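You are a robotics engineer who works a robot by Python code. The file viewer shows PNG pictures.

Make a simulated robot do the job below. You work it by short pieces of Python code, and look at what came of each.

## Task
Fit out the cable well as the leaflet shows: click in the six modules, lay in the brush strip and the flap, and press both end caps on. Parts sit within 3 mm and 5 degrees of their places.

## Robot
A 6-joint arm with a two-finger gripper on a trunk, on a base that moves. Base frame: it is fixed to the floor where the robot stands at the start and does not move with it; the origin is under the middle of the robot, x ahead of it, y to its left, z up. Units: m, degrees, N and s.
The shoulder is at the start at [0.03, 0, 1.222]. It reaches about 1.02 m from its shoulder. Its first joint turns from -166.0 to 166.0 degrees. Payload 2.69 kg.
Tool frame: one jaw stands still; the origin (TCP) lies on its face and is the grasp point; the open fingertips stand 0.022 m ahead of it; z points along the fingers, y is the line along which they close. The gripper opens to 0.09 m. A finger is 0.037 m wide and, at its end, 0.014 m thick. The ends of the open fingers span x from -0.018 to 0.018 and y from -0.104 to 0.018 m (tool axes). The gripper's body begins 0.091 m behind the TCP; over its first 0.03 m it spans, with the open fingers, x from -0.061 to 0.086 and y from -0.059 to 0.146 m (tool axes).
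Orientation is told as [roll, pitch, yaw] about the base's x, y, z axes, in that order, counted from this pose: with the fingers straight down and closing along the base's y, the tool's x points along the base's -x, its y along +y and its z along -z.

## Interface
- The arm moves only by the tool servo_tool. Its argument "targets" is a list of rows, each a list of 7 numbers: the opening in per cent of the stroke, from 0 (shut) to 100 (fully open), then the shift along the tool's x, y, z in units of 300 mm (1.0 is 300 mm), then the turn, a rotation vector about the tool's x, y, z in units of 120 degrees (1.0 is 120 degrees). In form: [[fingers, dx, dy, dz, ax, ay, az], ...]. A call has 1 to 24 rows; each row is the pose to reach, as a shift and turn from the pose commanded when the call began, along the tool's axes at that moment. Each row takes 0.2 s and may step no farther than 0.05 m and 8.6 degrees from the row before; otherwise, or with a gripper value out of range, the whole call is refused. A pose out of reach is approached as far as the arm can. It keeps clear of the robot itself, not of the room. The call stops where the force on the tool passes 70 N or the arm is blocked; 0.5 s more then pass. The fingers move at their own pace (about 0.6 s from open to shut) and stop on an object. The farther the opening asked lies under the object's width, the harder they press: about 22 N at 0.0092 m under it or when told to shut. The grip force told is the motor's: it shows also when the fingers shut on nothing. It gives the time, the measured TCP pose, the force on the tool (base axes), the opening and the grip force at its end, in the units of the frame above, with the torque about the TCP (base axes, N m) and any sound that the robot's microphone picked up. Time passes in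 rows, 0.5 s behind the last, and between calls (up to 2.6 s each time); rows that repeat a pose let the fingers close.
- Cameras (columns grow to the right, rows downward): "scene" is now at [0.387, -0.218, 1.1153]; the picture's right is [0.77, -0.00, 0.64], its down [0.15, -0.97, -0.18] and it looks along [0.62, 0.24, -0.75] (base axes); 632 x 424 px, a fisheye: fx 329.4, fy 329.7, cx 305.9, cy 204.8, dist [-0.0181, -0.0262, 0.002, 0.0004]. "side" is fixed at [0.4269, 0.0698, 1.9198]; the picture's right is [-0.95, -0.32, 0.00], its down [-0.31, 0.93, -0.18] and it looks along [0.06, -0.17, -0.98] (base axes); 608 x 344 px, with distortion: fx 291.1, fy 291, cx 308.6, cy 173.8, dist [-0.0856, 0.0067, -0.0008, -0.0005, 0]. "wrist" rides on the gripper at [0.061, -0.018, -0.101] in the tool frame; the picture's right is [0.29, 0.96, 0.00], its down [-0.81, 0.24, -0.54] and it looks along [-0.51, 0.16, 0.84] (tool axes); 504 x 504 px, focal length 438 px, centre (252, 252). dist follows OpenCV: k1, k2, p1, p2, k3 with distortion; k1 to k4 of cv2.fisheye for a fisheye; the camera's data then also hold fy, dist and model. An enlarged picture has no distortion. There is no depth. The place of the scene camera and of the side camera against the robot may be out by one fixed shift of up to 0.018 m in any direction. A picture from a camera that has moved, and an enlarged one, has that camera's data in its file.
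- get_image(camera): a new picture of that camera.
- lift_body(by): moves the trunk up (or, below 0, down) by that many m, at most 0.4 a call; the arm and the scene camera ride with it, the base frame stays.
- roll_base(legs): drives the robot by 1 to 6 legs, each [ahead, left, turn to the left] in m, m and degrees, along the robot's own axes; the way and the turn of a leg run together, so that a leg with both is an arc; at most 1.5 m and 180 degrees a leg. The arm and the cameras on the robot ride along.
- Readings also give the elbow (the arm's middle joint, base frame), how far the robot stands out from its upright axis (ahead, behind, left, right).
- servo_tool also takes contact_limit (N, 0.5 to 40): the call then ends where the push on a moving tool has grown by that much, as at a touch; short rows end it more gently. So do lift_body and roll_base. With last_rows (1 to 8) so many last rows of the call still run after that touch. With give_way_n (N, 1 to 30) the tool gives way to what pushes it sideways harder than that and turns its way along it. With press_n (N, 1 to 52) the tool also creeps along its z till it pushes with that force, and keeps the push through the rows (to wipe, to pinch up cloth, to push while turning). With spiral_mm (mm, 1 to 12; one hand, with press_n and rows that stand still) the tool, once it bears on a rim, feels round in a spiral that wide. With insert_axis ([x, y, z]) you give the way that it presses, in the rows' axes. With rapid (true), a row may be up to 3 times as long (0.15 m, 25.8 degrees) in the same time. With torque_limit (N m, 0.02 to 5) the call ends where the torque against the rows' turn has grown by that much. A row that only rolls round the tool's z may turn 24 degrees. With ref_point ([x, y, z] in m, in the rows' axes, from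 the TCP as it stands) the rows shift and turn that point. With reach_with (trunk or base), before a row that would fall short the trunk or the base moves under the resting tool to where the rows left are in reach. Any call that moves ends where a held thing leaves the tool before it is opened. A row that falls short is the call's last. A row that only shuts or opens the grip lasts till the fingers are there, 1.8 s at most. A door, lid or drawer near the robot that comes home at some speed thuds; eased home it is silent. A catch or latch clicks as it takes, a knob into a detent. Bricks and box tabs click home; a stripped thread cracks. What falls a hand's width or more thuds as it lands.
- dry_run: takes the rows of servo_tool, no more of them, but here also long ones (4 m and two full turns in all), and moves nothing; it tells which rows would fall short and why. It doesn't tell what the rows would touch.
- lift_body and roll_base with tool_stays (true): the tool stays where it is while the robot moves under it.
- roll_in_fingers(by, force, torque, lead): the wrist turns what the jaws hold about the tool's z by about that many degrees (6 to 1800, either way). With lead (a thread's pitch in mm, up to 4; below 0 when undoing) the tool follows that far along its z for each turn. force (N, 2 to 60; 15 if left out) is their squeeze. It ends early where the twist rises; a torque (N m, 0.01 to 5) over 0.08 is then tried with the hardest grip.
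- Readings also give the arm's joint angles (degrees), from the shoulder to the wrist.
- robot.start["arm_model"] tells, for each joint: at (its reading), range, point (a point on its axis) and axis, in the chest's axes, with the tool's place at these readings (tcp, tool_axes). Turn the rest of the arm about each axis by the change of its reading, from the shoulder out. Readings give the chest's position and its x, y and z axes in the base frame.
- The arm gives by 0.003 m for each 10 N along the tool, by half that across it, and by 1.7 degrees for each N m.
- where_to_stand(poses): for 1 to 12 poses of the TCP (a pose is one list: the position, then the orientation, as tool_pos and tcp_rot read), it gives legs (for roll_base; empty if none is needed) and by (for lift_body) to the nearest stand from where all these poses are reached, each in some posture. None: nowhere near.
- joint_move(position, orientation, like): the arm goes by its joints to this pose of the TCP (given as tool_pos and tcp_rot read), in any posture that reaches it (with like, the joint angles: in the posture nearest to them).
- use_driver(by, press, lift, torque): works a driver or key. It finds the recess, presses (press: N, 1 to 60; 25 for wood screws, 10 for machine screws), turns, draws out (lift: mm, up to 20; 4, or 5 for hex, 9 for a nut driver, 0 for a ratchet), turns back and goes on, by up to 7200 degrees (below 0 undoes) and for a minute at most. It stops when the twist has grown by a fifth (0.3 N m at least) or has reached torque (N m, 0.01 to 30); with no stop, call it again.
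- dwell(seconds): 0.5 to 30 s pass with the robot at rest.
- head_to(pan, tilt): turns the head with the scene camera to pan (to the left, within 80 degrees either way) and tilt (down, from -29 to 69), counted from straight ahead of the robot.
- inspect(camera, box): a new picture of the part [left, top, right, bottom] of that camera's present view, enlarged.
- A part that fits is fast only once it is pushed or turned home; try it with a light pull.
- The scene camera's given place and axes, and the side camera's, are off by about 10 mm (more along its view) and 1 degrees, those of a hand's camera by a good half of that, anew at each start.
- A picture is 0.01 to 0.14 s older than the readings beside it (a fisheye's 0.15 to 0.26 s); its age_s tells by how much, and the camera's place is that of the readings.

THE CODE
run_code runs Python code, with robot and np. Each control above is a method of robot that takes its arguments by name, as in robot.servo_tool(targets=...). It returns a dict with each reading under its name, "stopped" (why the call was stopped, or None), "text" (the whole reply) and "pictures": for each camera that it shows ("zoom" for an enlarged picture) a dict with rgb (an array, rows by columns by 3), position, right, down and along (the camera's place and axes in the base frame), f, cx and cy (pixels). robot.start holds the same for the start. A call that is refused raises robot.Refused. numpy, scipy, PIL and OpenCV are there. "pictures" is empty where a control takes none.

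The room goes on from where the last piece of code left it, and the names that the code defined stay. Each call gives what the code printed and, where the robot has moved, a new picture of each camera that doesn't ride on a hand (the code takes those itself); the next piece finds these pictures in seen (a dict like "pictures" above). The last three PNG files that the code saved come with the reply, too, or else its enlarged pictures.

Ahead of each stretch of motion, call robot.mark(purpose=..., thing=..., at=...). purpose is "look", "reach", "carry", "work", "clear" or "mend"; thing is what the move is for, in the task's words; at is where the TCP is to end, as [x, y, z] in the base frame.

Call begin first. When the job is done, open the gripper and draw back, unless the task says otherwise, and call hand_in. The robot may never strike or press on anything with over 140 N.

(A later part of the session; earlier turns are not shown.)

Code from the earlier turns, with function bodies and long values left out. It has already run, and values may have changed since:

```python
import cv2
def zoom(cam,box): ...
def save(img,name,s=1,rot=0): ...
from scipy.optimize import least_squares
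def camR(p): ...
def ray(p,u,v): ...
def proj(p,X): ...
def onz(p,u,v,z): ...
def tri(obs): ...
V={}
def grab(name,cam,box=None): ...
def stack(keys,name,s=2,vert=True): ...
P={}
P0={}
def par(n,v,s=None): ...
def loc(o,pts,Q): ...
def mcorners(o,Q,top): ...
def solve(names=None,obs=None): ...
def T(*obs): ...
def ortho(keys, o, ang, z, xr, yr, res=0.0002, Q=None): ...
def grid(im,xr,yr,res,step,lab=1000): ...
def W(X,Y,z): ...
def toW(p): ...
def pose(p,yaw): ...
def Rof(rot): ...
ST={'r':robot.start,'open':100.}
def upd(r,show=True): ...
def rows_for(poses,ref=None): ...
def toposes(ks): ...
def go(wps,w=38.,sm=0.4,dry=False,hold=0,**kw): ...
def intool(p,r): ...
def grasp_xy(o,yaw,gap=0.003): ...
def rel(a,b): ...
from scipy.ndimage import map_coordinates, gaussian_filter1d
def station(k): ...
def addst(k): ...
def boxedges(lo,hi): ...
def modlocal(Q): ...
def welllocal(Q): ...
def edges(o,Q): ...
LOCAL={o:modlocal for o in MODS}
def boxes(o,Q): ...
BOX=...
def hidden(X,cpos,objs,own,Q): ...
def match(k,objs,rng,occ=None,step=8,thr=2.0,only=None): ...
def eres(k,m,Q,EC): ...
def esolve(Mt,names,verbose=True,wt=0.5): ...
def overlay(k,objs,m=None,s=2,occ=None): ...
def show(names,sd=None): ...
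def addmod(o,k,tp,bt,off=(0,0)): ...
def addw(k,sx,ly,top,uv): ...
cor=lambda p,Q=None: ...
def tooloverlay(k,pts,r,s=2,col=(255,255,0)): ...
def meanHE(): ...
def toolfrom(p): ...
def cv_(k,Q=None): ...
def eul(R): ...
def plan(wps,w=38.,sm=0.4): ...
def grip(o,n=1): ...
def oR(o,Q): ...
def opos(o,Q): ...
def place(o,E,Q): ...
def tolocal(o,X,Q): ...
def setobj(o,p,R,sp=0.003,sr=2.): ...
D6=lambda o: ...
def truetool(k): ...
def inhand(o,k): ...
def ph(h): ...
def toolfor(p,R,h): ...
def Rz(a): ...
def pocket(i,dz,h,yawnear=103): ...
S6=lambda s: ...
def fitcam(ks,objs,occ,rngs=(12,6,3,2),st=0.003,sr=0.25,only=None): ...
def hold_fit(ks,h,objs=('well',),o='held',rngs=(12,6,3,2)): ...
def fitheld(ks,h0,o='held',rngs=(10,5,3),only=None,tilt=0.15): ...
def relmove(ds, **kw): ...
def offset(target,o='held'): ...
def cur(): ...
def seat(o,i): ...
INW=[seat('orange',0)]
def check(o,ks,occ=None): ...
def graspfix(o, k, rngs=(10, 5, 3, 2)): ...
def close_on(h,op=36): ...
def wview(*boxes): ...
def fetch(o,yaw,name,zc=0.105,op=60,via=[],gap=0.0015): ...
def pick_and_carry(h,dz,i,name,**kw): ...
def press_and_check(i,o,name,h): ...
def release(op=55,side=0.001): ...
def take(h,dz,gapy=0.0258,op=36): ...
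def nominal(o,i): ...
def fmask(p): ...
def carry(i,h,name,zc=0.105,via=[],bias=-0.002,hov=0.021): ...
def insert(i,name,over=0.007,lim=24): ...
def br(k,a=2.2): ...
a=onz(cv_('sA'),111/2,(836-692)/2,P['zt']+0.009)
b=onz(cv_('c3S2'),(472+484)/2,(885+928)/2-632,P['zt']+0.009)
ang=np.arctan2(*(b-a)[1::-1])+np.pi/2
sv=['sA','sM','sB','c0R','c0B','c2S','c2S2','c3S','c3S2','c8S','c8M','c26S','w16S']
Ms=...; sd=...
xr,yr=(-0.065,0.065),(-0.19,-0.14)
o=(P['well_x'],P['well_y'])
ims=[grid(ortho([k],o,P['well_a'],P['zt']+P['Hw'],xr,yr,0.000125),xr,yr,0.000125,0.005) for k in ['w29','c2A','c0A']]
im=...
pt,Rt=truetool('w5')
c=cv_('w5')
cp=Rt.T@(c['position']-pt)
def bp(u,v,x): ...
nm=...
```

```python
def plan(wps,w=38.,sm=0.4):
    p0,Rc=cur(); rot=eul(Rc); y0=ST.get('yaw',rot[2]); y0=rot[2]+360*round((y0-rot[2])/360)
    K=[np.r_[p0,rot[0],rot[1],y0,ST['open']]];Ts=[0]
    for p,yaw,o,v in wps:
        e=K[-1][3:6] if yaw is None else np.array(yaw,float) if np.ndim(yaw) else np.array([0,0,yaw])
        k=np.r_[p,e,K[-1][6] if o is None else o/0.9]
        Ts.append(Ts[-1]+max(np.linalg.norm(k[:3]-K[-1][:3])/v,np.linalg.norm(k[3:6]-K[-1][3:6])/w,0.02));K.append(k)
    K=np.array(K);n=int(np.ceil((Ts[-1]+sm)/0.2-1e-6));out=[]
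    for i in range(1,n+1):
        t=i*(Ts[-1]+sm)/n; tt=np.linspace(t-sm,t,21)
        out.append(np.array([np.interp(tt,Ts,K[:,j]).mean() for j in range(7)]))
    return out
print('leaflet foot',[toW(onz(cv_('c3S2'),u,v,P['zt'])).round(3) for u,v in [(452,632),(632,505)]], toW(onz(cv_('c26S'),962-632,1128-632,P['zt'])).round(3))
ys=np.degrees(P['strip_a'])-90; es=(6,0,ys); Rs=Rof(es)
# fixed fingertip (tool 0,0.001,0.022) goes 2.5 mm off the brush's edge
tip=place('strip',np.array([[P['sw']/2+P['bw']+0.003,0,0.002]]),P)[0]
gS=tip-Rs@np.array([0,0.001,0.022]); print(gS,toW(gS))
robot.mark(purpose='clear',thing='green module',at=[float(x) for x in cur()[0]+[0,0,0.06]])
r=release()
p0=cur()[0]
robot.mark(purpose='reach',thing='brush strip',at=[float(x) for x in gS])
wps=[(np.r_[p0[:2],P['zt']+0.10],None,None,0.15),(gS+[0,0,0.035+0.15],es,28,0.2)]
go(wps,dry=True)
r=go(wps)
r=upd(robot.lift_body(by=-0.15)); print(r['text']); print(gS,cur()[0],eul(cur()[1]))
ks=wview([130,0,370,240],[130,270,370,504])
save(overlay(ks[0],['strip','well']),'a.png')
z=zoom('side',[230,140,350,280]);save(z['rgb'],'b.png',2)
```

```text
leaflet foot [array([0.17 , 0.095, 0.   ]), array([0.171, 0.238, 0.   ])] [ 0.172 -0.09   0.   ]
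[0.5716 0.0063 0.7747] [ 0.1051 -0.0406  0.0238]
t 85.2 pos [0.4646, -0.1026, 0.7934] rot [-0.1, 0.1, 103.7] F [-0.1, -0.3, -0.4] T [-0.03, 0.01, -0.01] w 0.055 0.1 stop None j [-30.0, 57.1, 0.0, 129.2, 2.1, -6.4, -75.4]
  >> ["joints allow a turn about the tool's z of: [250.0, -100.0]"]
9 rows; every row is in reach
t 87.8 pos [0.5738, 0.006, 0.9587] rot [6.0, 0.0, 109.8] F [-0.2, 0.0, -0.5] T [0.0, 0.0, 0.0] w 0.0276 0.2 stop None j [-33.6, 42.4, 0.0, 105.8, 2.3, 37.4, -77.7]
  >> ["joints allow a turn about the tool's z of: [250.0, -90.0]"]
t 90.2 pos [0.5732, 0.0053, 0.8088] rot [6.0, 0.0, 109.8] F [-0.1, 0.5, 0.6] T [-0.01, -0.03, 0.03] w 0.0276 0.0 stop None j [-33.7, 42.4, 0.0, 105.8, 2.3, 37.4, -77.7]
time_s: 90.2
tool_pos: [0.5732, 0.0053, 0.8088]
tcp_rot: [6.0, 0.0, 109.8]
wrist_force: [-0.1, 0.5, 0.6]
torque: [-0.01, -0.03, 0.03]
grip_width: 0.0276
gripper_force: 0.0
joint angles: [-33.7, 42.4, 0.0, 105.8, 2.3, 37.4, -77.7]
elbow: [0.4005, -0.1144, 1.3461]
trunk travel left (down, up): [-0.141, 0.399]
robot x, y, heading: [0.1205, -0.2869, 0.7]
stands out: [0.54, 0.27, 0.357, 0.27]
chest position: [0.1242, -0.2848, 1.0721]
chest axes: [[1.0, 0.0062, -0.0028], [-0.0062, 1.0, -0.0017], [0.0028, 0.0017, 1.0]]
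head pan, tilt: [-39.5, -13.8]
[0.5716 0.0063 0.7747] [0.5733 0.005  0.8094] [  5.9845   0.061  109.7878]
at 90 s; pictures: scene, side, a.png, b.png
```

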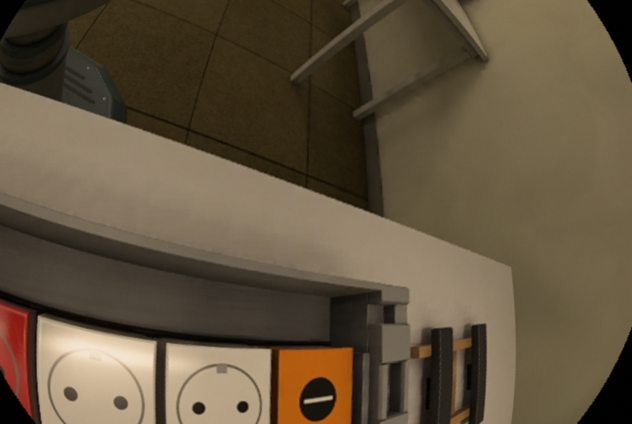

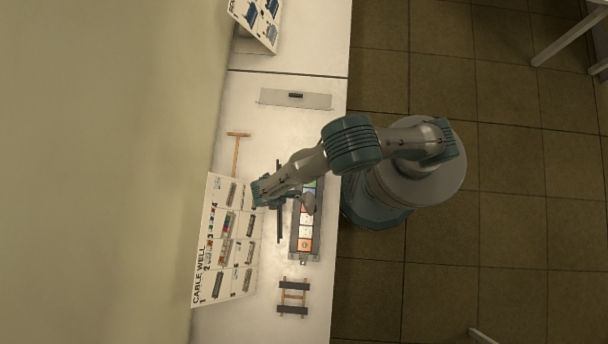

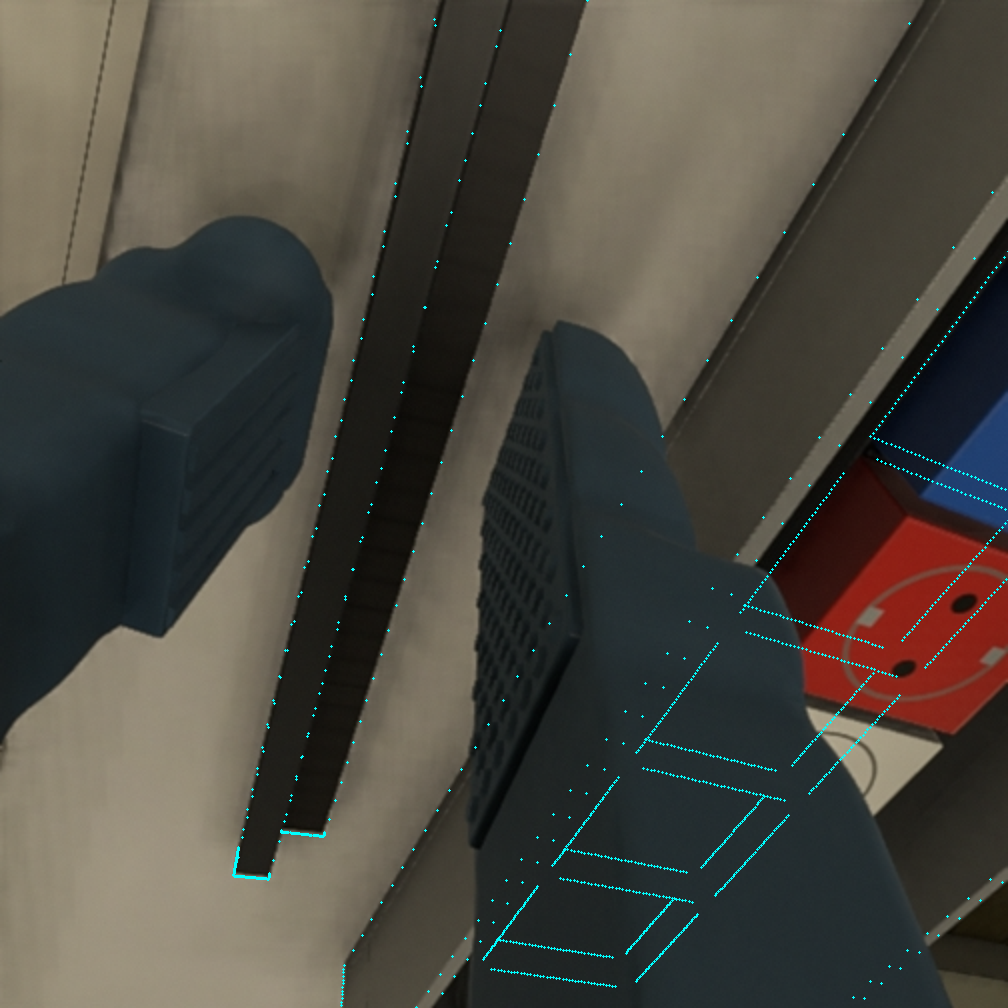

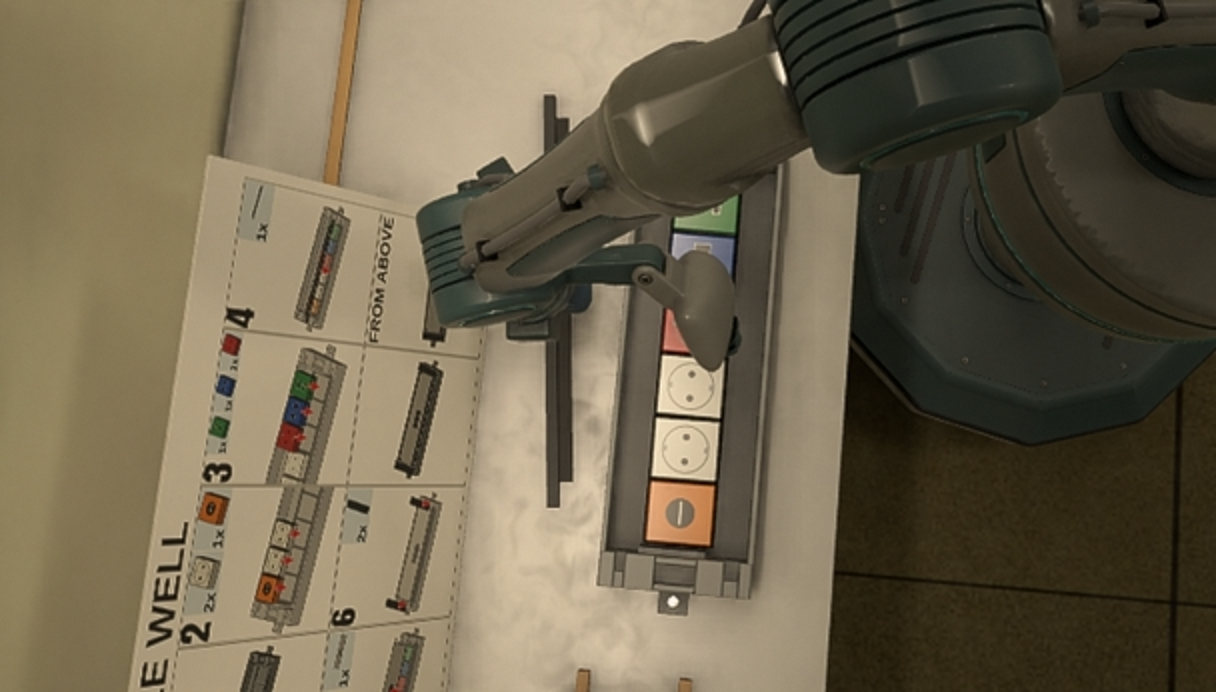

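```python
grab('c30C','scene',[400,310,510,424]);grab('c30E','scene',[320,275,430,424]);addst('c30C')
M=fitcam(ks,['strip','well'],['strip','well']+INW,rngs=(4,2),st=0.001,sr=0.1)
pt,Rt=truetool(ks[0]); d=gS-pt; print(d)
r=relmove([(np.r_[d[:2],d[2]*0.35],None),(np.r_[d[:2],d[2]*0.7],None),(np.r_[d[:2],d[2]+0.003],None)])
r=relmove([([0,0,-0.002*i],None) for i in range(1,6)]+[([0,0,-0.0080],None)],contact_limit=3,last_rows=1)
print(cur()[0],eul(cur()[1]))
ks=wview([130,40,370,280],[60,330,240,504])
M=fitcam(ks,['strip','well'],['strip','well']+INW,rngs=(4,2),st=0.001,sr=0.1)
pt,Rt=truetool(ks[0]); print('fixed tip in strip frame',tolocal('strip',pt+Rt@np.array([0,0.001,0.022]),P)*1000)
save(overlay(ks[0],['strip']),'a.png')
```

```text
{'w30': (155, 0.42), 'w30z': (61, 0.25), 'w30y': (71, 0.79)}
w30_tx -0.12±0.30 | w30_ty 0.53±0.46 | w30_tz 0.78±0.43 | w30_rx -0.07±0.08 | w30_ry -0.05±0.07 | w30_rz -0.04±0.05
[-0.0014  0.0006 -0.035 ]
t 91.1 pos [0.5718, 0.0082, 0.7751] rot [6.0, 0.0, 109.8] F [0.5, 0.1, 0.7] T [-0.01, -0.03, 0.02] w 0.0276 0.1 stop None j [-33.9, 46.1, 0.0, 105.4, 2.6, 34.1, -77.7]
  >> ["joints allow a turn about the tool's z of: [250.0, -90.0]"]
t 93.0 pos [0.5725, 0.006, 0.7741] rot [6.0, 0.0, 109.8] F [0.2, -0.1, 0.7] T [0.03, 0.0, 0.0] w 0.0276 0.2 stop None j [-33.8, 46.4, 0.0, 105.3, 2.6, 33.9, -77.8]
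  >> ["joints allow a turn about the tool's z of: [250.0, -90.0]", 'a touch in row 4; it went on from row 6']
[0.5726 0.0066 0.7736] [  5.9228  -0.0626 109.8233]
{'w31': (89, 0.32), 'w31z': (37, 0.62), 'w31y': (75, 0.97)}
w31_tx 0.90±0.30 | w31_ty -0.36±0.53 | w31_tz -0.92±0.54 | w31_rx 0.02±0.08 | w31_ry 0.06±0.08 | w31_rz -0.01±0.06
fixed tip in strip frame [[18.5337  0.5806  1.0225]]
at 93 s; pictures: scene, side, a.png
```

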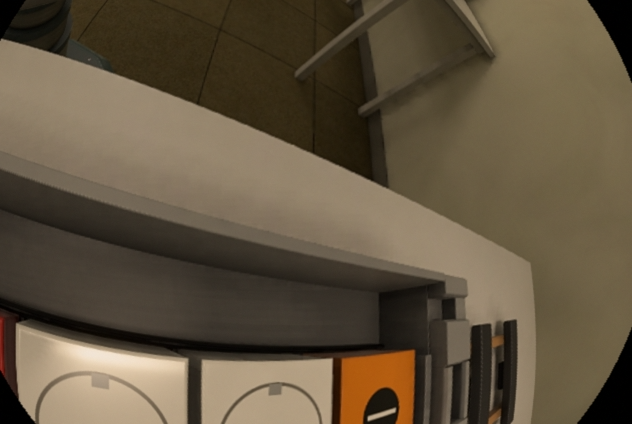

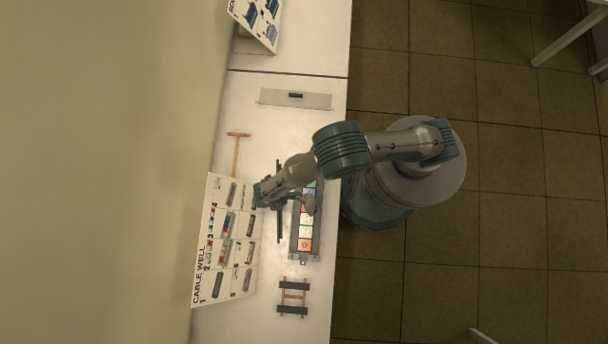

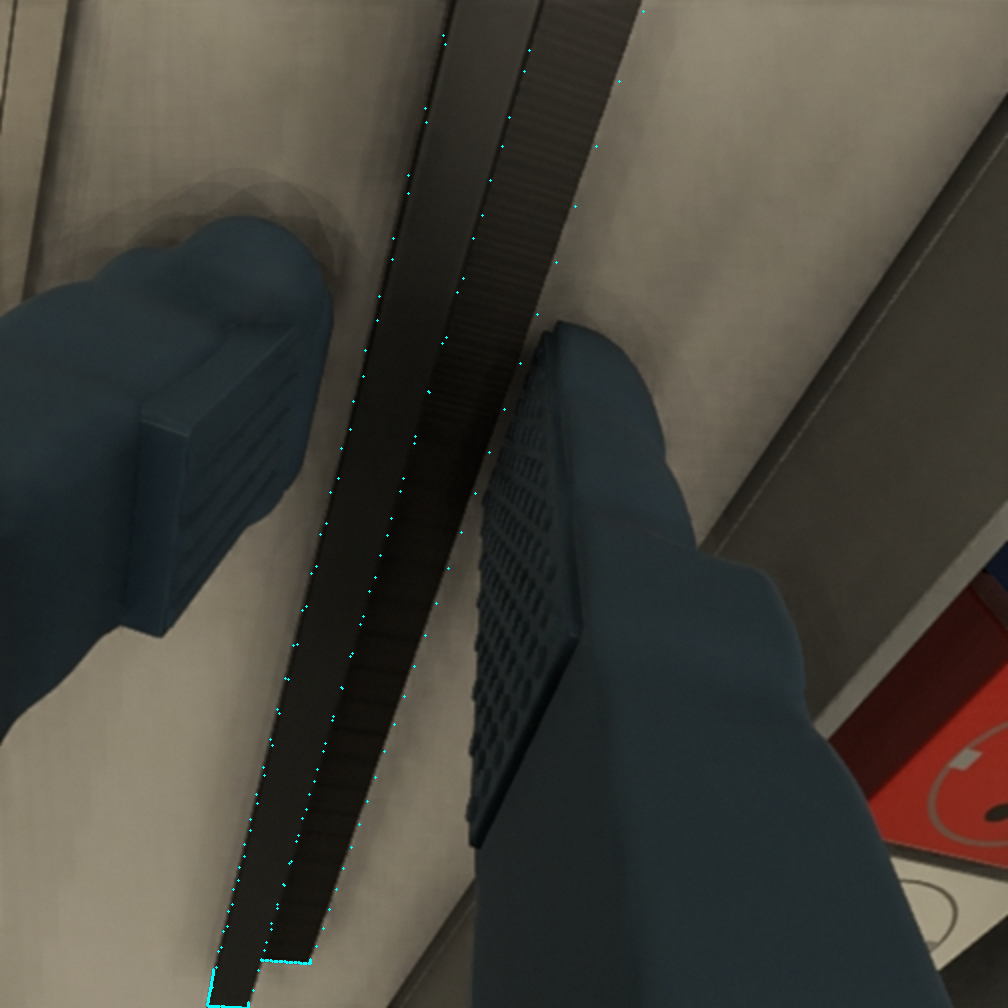

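```python
y=cur()[1][:,1].copy(); y[2]=0
r=relmove([(-y*0.001,0)])
ks=wview([130,40,370,280],[60,330,240,504])
M=fitcam(ks,['well'],['strip','well']+INW,rngs=(4,2),st=0.001,sr=0.1)
strip0=(opos('strip',P),oR('strip',P))
LOCAL['hs']=LOCAL['strip'];BOX['hs']=BOX['strip']
h0=inhand('strip',ks[0]); ph(h0)
hS,M=fitheld(ks,h0,o='hs',rngs=(10,5,3,2),tilt=1.5)
print(toW(opos('hs',P)),np.degrees([P['hs_a'],P['hs_rp'],P['hs_rq']]))
save(overlay(ks[0],['hs'],M[ks[0]]),'a.png'); save(cv2.convertScaleAbs(V[ks[1]]['rgb'],alpha=2.2),'b.png',2)
```

```text
t 93.9 pos [0.5739, 0.0084, 0.773] rot [6.1, 0.1, 109.8] F [0.0, -0.5, 0.2] T [0.03, -0.02, -0.01] w 0.0 16.7 stop None j [-33.8, 46.5, 0.0, 105.1, 2.5, 34.1, -77.8]
  >> ["joints allow a turn about the tool's z of: [250.0, -90.0]"]
{'w32': (25, 0.07), 'w32z': (1, 0.27), 'w32y': (8, 0.25)}
w32_tx 1.29±0.60 | w32_ty 0.62±0.82 | w32_tz 0.04±0.78 | w32_rx -0.04±0.09 | w32_ry 0.05±0.09 | w32_rz -0.03±0.07
in hand mm [  0.21 -17.34  20.65] axes [[0.001, 1.0, 0.0], [0.994, -0.001, 0.105], [0.105, 0.0, -0.994]]
{'w32': (54, 0.36), 'w32z': (18, 0.23), 'w32y': (65, 0.17)}
in hand mm [ -0.57 -16.37  21.48] axes [[0.001, 1.0, 0.002], [0.995, -0.001, 0.102], [0.102, 0.001, -0.995]]
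[ 0.1198 -0.0382 -0.0007] [-160.0924   -0.0722   -0.1971]
at 94 s; pictures: scene, side, a.png, b.png
```

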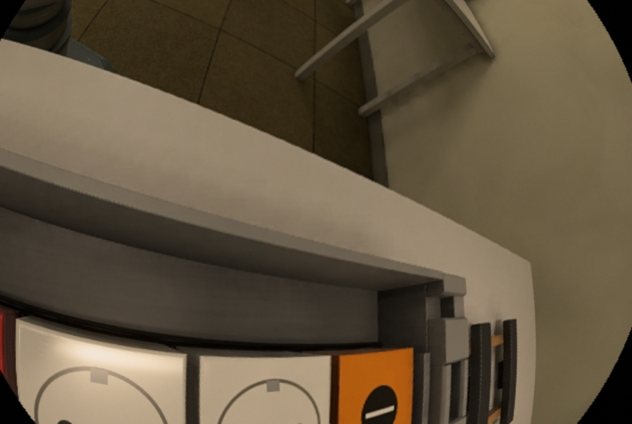

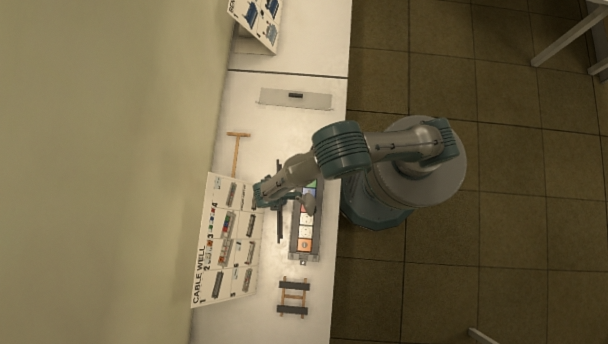

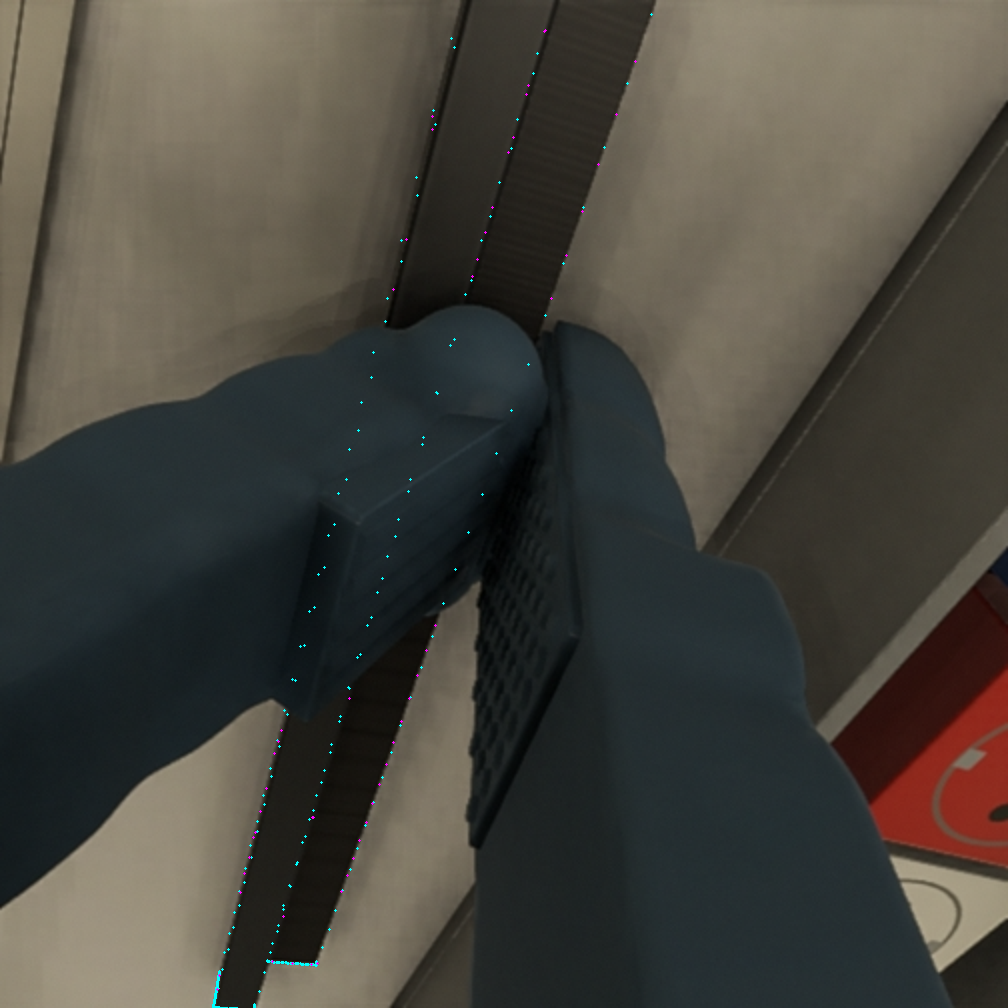

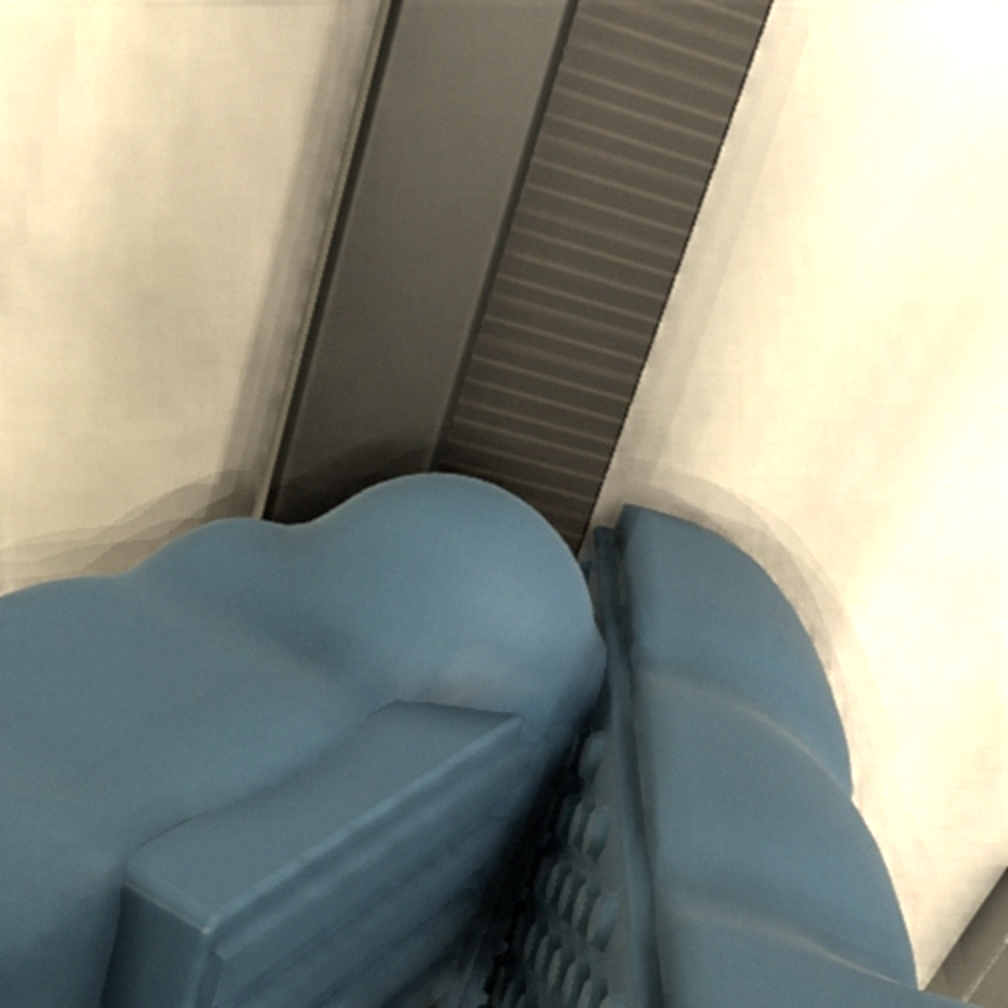

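```python
tipviews={'w32':(0.0,(470,380),76),'w31':(27.6,(245,303),87),'w18':(35.7,(180,290),94),'w5':(48.7,(70,260),97),'w7':(55,(15,250),100)}
sil={}
for k,(w,c0,r0) in tipviews.items():
    im=cv2.GaussianBlur(V[k]['rgb'].astype(np.float32),(0,0),0.7); sc=(im[...,2]-im[...,0])/(im.sum(2)+30)
    pts=[]
    for a in np.radians(np.arange(-115 if w<50 else -90,-20,5)):
        rr=np.arange(r0/2-9,r0/2+9,0.25); u=c0[0]/2+rr*np.cos(a); v=c0[1]/2+rr*np.sin(a)
        pr=map_coordinates(sc,[v-.5,u-.5],order=1); i=np.argmin(np.gradient(pr)); pts.append((u[i],v[i]))
    sil[k]=np.array(pts)
pt,Rt=truetool('w5'); c=cv_('w5'); cp=Rt.T@(c['position']-pt)
Dr={k:np.array([Rt.T@ray(c,u,v)[1] for u,v in p]) for k,p in sil.items()}
for k,D in Dr.items():
    f=lambda x:np.arccos(D@(np.array([x[0],x[1],1])/np.linalg.norm([x[0],x[1],1])))-x[2]
    s=least_squares(f,[-0.35,D[:,1].mean()/D[:,2].mean(),0.09],loss='soft_l1',f_scale=0.001); d=np.array([s.x[0],s.x[1],1]); d/=np.linalg.norm(d); sa=np.sin(s.x[2]); w=tipviews[k][0]/1000
    print(k,w,'ang',s.x[2].round(4),'res',np.abs(s.fun).mean().round(5),[('r%.0f'%(r*1000),((cp+d*r/sa)*1000).round(1)) for r in (0.008,0.009,0.010,0.011)],'touch r',((0.001-w-cp[1])/(d[1]/sa+1)*1000).round(1))
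im=np.concatenate([V[k]['rgb'][40:260,0:300].copy() for k in sil],0)
ims=[]
for k in sil:
    i=cv2.convertScaleAbs(V[k]['rgb'],alpha=1.8); 
    for u,v in sil[k]: i[int(v),int(u)]=(255,0,255)
    ims.append(i[40:260,0:300])
save(np.concatenate([np.concatenate(ims[:3],1),np.concatenate(ims[3:]+[ims[0]*0],1)],0),'a.png',2)
```

```text
w32 0.0 ang 1.9098 res 0.00588 [('r8', array([  66.7,  -16.8, -100.6])), ('r9', array([  67.7,  -16.8, -100.6])), ('r10', array([  68.8,  -16.8, -100.6])), ('r11', array([  69.9,  -16.7, -100.6]))] touch r 17.4
w31 0.027600000000000003 ang 0.0814 res 0.00039 [('r8', array([ 20.3, -34. , -11.4])), ('r9', array([ 15.5, -36.1,  -0.2])), ('r10', array([ 10.8, -38.2,  10.9])), ('r11', array([  6.1, -40.3,  22.1]))] touch r 8.5
w18 0.0357 ang 0.0749 res 0.00061 [('r8', array([ 18.4, -41.7,  -4.4])), ('r9', array([ 13.4, -44.7,   7.6])), ('r10', array([  8.4, -47.8,  19.7])), ('r11', array([  3.5, -50.8,  31.7]))] touch r 8.5
w5 0.0487 ang 0.0781 res 0.00072 [('r8', array([ 20.4, -51.4, -11.7])), ('r9', array([ 15.7, -55.7,  -0.5])), ('r10', array([ 11. , -60. ,  10.6])), ('r11', array([  6.3, -64.3,  21.7]))] touch r 9.3
w7 0.055 ang 0.0814 res 0.00043 [('r8', array([ 22. , -54.3, -17.1])), ('r9', array([ 17.5, -59. ,  -6.6])), ('r10', array([ 12.9, -63.6,   3.8])), ('r11', array([  8.4, -68.3,  14.3]))] touch r 10.1
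at 94 s; pictures: a.png
```

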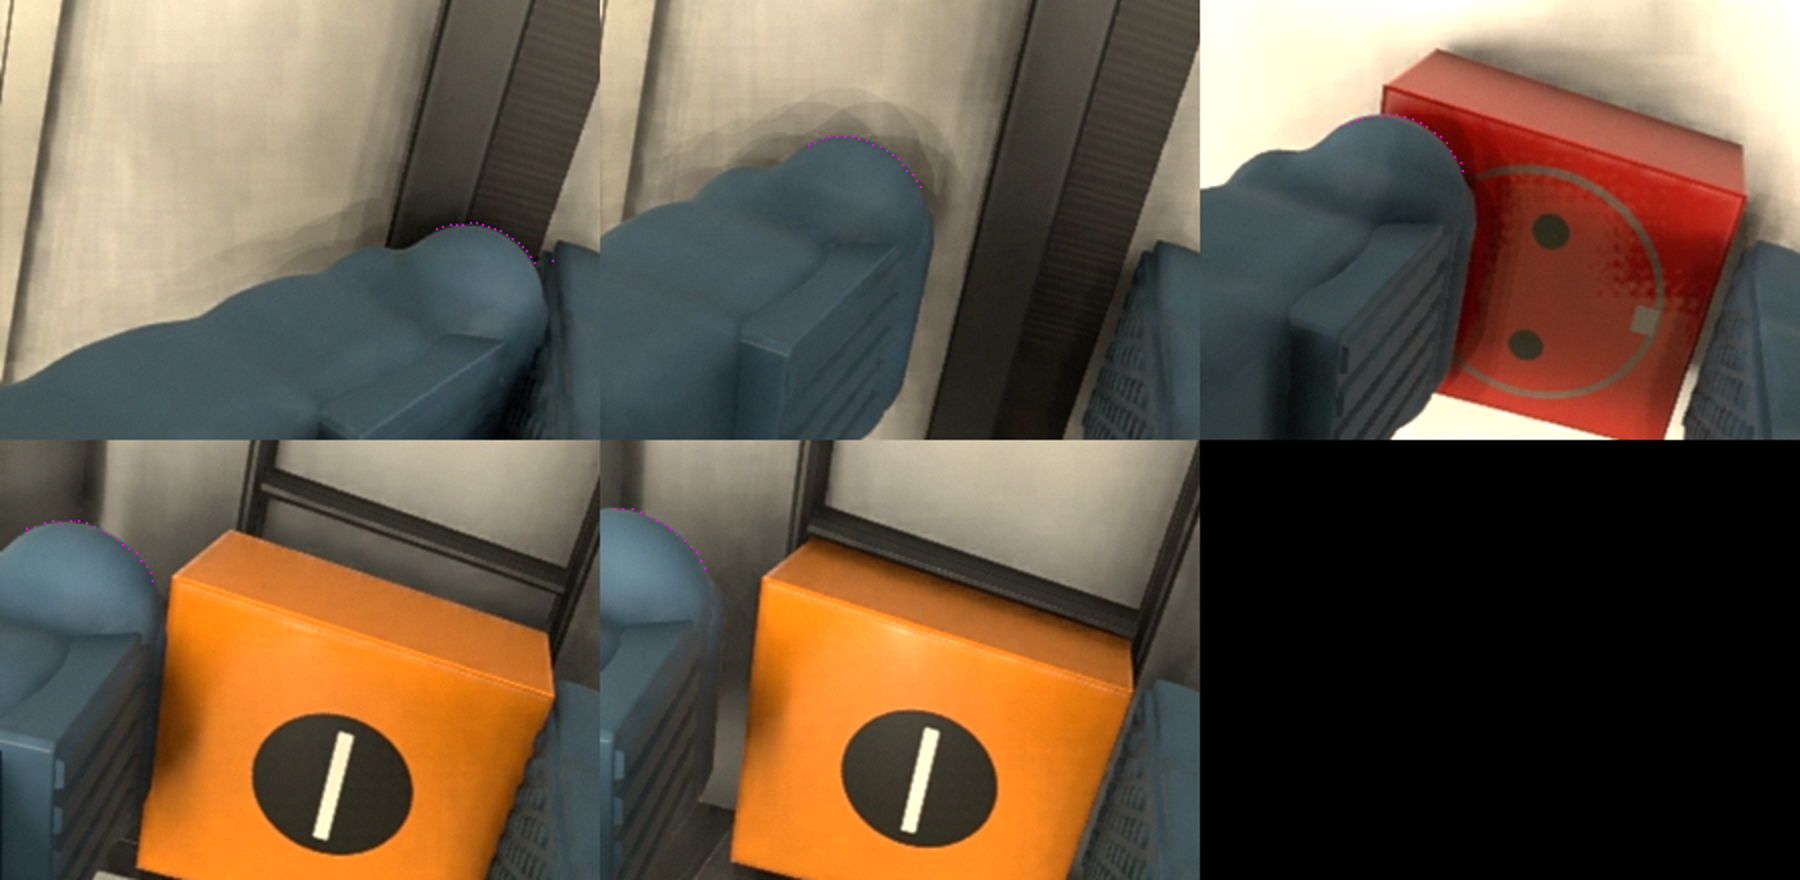

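```python
feat={0:[(357,522),(505,421),(308,716)],27.6:[(189,433),(297,325),(163,634)],35.7:[(143,412),(243,302),(122,622)],48.7:[(55,385),(137,275),(48,600)]}
def rotyz(p,piv,a):
    c_,s_=np.cos(a),np.sin(a); y,z=p[...,1]-piv[0],p[...,2]-piv[1]
    return np.stack([p[...,0],piv[0]+c_*y-s_*z,piv[1]+s_*y+c_*z],-1)
def fres(x):
    piv=x[:2]; hw=x[2]; pts=np.array([[hw,x[3],x[4]],[hw,x[5],x[6]],[-hw,x[3],x[4]]]); an=np.r_[0,x[7:10]]; out=[]
    for a,(w,uv) in zip(an,feat.items()):
        X=rotyz(pts,piv,a); out.append((proj(c,pt+X/1000@Rt.T)*2-np.array(uv)).ravel())
    return np.concatenate(out)
s=least_squares(fres,[-43,-86,13,-15,-30,-3,-4,.3,.38,.52]); print(s.x.round(3),np.abs(s.fun).max()); piv=s.x[:2]; ang=dict(zip(feat,np.r_[0,s.x[7:10]]))
# roll: centre (yc,zc at shut) and radius from w = gap
def gres(x):
    return [1-(rotyz(np.array([0,x[0],x[1]]),piv,a)[1]+9.0)-w for w,a in ang.items()]
g_=least_squares(gres,[-8,0]); print('roll centre at shut',g_.x,g_.fun)
for w,a in ang.items(): print(w,np.degrees(a).round(1),rotyz(np.array([0,*g_.x]),piv,a).round(1))
for k,L_ in (('w31',[(245,216),(180,249),(150,247),(100,280),(50,292),(0,316)]),('w32',[(470,305),(405,329),(375,326),(320,353),(260,362),(200,398),(110,410),(0,463)])):
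    print(k,[tuple(bp(u,v,17)[1:]) for u,v in L_]); print(k,[tuple(bp(u,v,20)[1:]) for u,v in L_])
```

```text
[-46.424 -82.501  13.001 -16.978 -35.475  -3.456  -8.119   0.335   0.418   0.565] 2.6700971933405526
roll centre at shut [-7.8194 -2.7993] [-0.1806  0.5449 -0.1893 -0.1907]
0 0.0 [ 0.  -7.8 -2.8]
27.6 19.2 [  0.  -36.1   5.5]
35.7 24.0 [  0.  -43.5   6. ]
48.7 32.4 [  0.  -56.5   5.5]
w31 [(np.float64(-42.8), np.float64(23.4)), (np.float64(-45.8), np.float64(4.5)), (np.float64(-48.6), np.float64(2.4)), (np.float64(-49.4), np.float64(-10.4)), (np.float64(-51.9), np.float64(-16.4)), (np.float64(-53.1), np.float64(-24.0))]
w31 [(np.float64(-40.9), np.float64(14.3)), (np.float64(-43.7), np.float64(-3.1)), (np.float64(-46.3), np.float64(-5.1)), (np.float64(-47.1), np.float64(-17.0)), (np.float64(-49.4), np.float64(-22.5)), (np.float64(-50.5), np.float64(-29.6))]
w32 [(np.float64(-9.9), np.float64(15.3)), (np.float64(-17.5), np.float64(0.5)), (np.float64(-21.0), np.float64(-1.3)), (np.float64(-25.5), np.float64(-12.7)), (np.float64(-30.5), np.float64(-18.7)), (np.float64(-33.5), np.float64(-28.9)), (np.float64(-39.2), np.float64(-34.8)), (np.float64(-42.9), np.float64(-45.6))]
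w32 [(np.float64(-10.4), np.float64(6.9)), (np.float64(-17.5), np.float64(-6.9)), (np.float64(-20.7), np.float64(-8.5)), (np.float64(-24.9), np.float64(-19.1)), (np.float64(-29.6), np.float64(-24.6)), (np.float64(-32.3), np.float64(-34.1)), (np.float64(-37.6), np.float64(-39.6)), (np.float64(-41.0), np.float64(-49.6))]
at 94 s; pictures: none, as the robot has not moved
```

```python
P['strip_x'],P['strip_y'],P['strip_a']=P['hs_x']+0.0003,P['hs_y'],P['hs_a']%(2*np.pi)
ys=np.degrees(P['strip_a'])-90; es=(16,0,ys); Rs=Rof(es); TIP=np.array([0,0.001,0.022])
def gstrip(z): return place('strip',np.array([[P['sw']/2+P['bw']+0.0032,0,z]]),P)[0]-Rs@TIP
robot.mark(purpose='mend',thing='brush strip',at=[float(x) for x in gstrip(0.0014)])
p0=cur()[0]
wps=[(p0+[0,0,0.012],None,None,0.08),(gstrip(0.015),es,23,0.05)]
go(wps,w=20,dry=True); r=go(wps,w=20)
ks=wview([130,0,370,240],[60,330,240,504])
M=fitcam(ks,['strip'],['strip','well']+INW,rngs=(6,4,2),st=0.001,sr=0.08)
pt2,Rt2=truetool(ks[0]); print('fixed tip in strip frame',tolocal('strip',pt2+Rt2@TIP,P)*1000, 'roll',tolocal('strip',pt2+Rt2@np.array([0,-0.0314,0.0048]),P)*1000)
save(overlay(ks[0],['strip'],M[ks[0]]),'a.png')
```

```text
6 rows; every row is in reach
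t 95.5 pos [0.5723, 0.0066, 0.7885] rot [15.9, 0.0, 109.8] F [-0.1, 0.3, 0.2] T [0.02, 0.01, -0.02] w 0.0228 0.0 stop None j [-32.8, 48.9, 0.0, 97.3, 4.8, 49.1, -80.2]
  >> ["joints allow a turn about the tool's z of: [250.0, -90.0]"]
{'w33': (76, 0.34), 'w33z': (30, 0.16), 'w33y': (56, 0.42)}
w33_tx -0.13±0.28 | w33_ty 0.46±0.49 | w33_tz -0.13±0.72 | w33_rx -0.01±0.07 | w33_ry 0.03±0.07 | w33_rz -0.05±0.05
fixed tip in strip frame [[21.7998  0.4319 16.9336]] roll [[-14.0686   0.458   24.6183]]
at 96 s; pictures: scene, side, a.png
```

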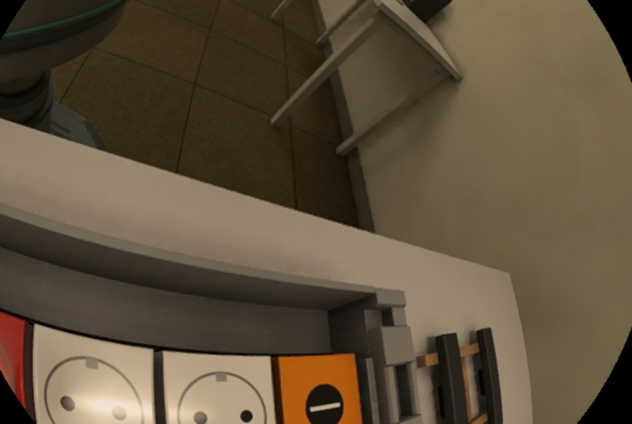

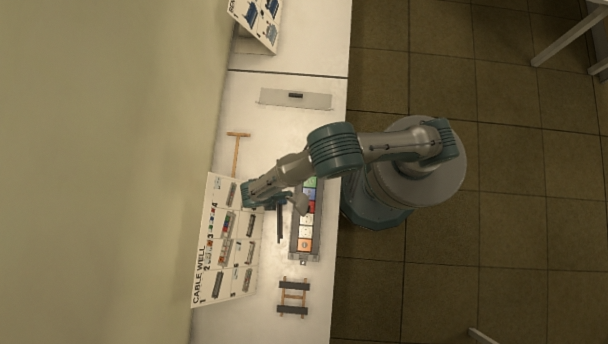

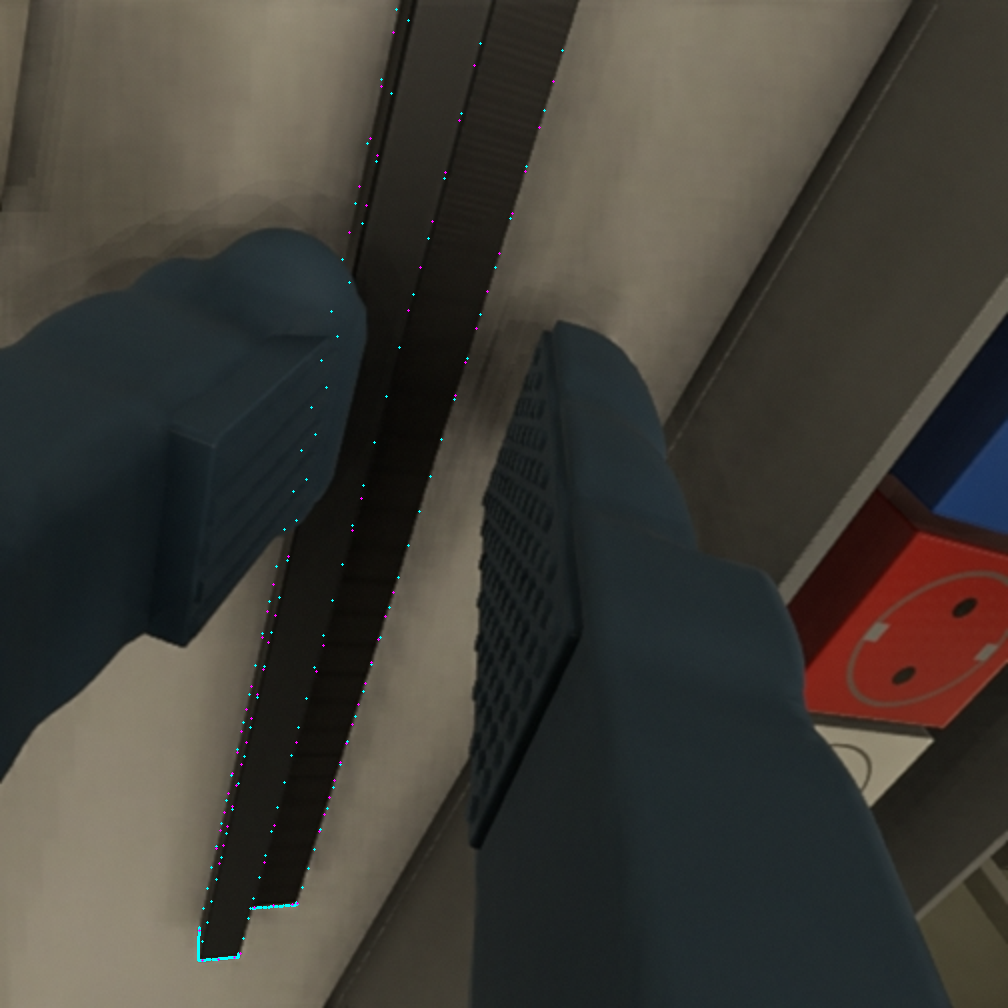

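```python
d=gstrip(0.0014)-pt2; print(d)
r=relmove([(np.r_[d[:2],-0.003],None),(np.r_[d[:2],-0.007],None)]+[(np.r_[d[:2],z],None) for z in np.arange(-0.010,-0.0215,-0.0015)],contact_limit=3)
ks=wview([130,0,370,240],[60,330,240,504])
M=fitcam(ks,['strip'],['strip','well']+INW,rngs=(6,4,2),st=0.001,sr=0.08)
pt2,Rt2=truetool(ks[0]); print('fixed tip in strip frame',tolocal('strip',pt2+Rt2@TIP,P)*1000, 'roll',tolocal('strip',pt2+Rt2@np.array([0,-0.0314,0.0048]),P)*1000)
save(overlay(ks[0],['strip'],M[ks[0]]),'a.png')
```

```text
[ 0.0021  0.0012 -0.0155]
t 97.6 pos [0.5762, 0.0088, 0.7739] rot [15.8, 0.0, 109.8] F [-0.8, 0.4, 1.1] T [0.02, -0.02, 0.04] w 0.0228 0.1 stop stopped in row 8: the force on the tool changed by as much as was asked; the commanded pose now lies on the row's line, as far along as the tool got j [-32.7, 50.7, 0.0, 96.3, 4.8, 48.2, -80.4]
  >> ["joints allow a turn about the tool's z of: [250.0, -90.0]", "stopped in row 8: the force on the tool changed by as much as was asked; the commanded pose now lies on the row's line, as far along as the tool got"]
{'w34': (70, 0.38), 'w34z': (36, 0.23), 'w34y': (60, 0.38)}
w34_tx 0.88±0.26 | w34_ty 1.12±0.50 | w34_tz -0.36±0.69 | w34_rx -0.03±0.07 | w34_ry 0.00±0.07 | w34_rz -0.01±0.05
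fixed tip in strip frame [[18.1547  0.5202  2.7822]] roll [[-17.7045   0.5286  10.5097]]
at 98 s; pictures: scene, side, a.png
```

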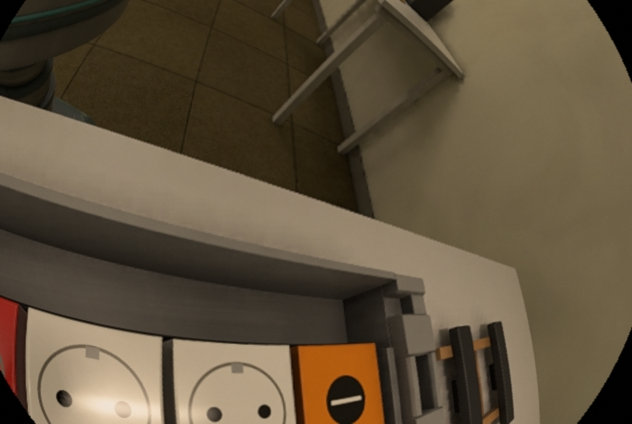

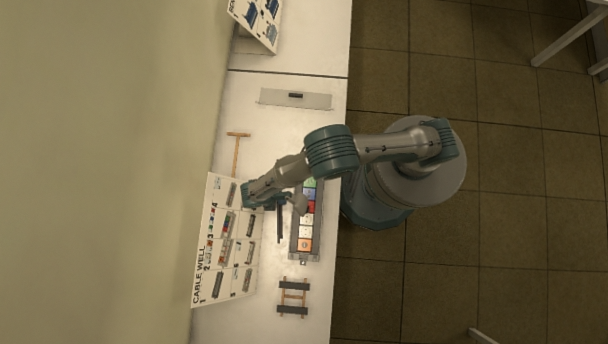

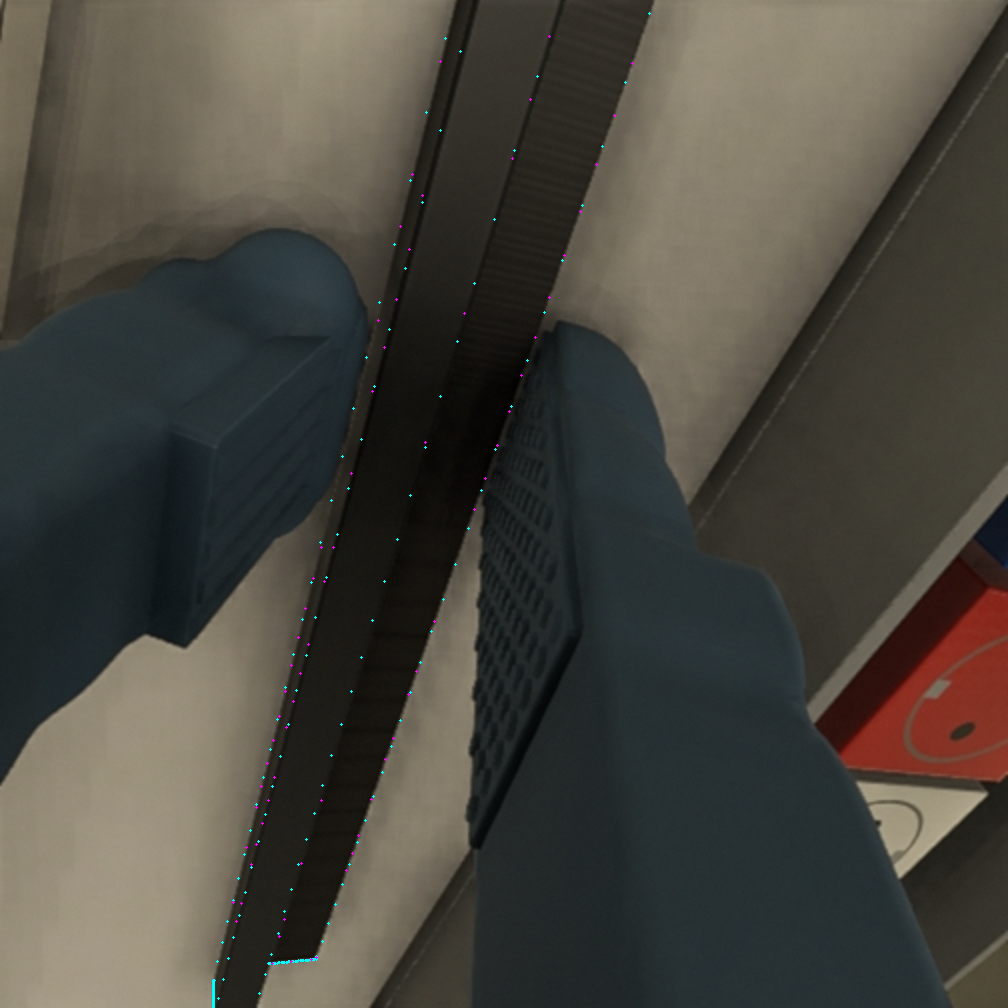

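```python
r=relmove([([0,0,-0.0008],8)])
ks=wview([130,0,370,240],[60,330,240,504])
h0=inhand('strip',ks[0])
hS,M=fitheld(ks,h0,o='hs',rngs=(8,5,3,2),tilt=1.5)
print(toW(opos('hs',P)),np.degrees([P['hs_a'],P['hs_rp'],P['hs_rq']]))
save(overlay(ks[0],['hs'],M[ks[0]]),'a.png')
```

```text
t 98.1 pos [0.5744, 0.0094, 0.7744] rot [15.8, 0.0, 109.8] F [0.6, 0.0, 0.2] T [0.02, 0.01, 0.03] w 0.0182 21.6 stop None j [-32.9, 50.8, 0.0, 96.4, 4.8, 48.1, -80.3]
  >> ["joints allow a turn about the tool's z of: [250.0, -90.0]"]
{'w35': (81, 0.32), 'w35z': (26, 0.2), 'w35y': (59, 0.35)}
in hand mm [ -0.5  -15.92  20.41] axes [[-0.002, 1.0, 0.006], [0.95, -0.0, 0.312], [0.312, 0.007, -0.95]]
[ 0.1183 -0.037  -0.0011] [-160.263    -0.3498    2.3173]
at 98 s; pictures: scene, side, a.png
```

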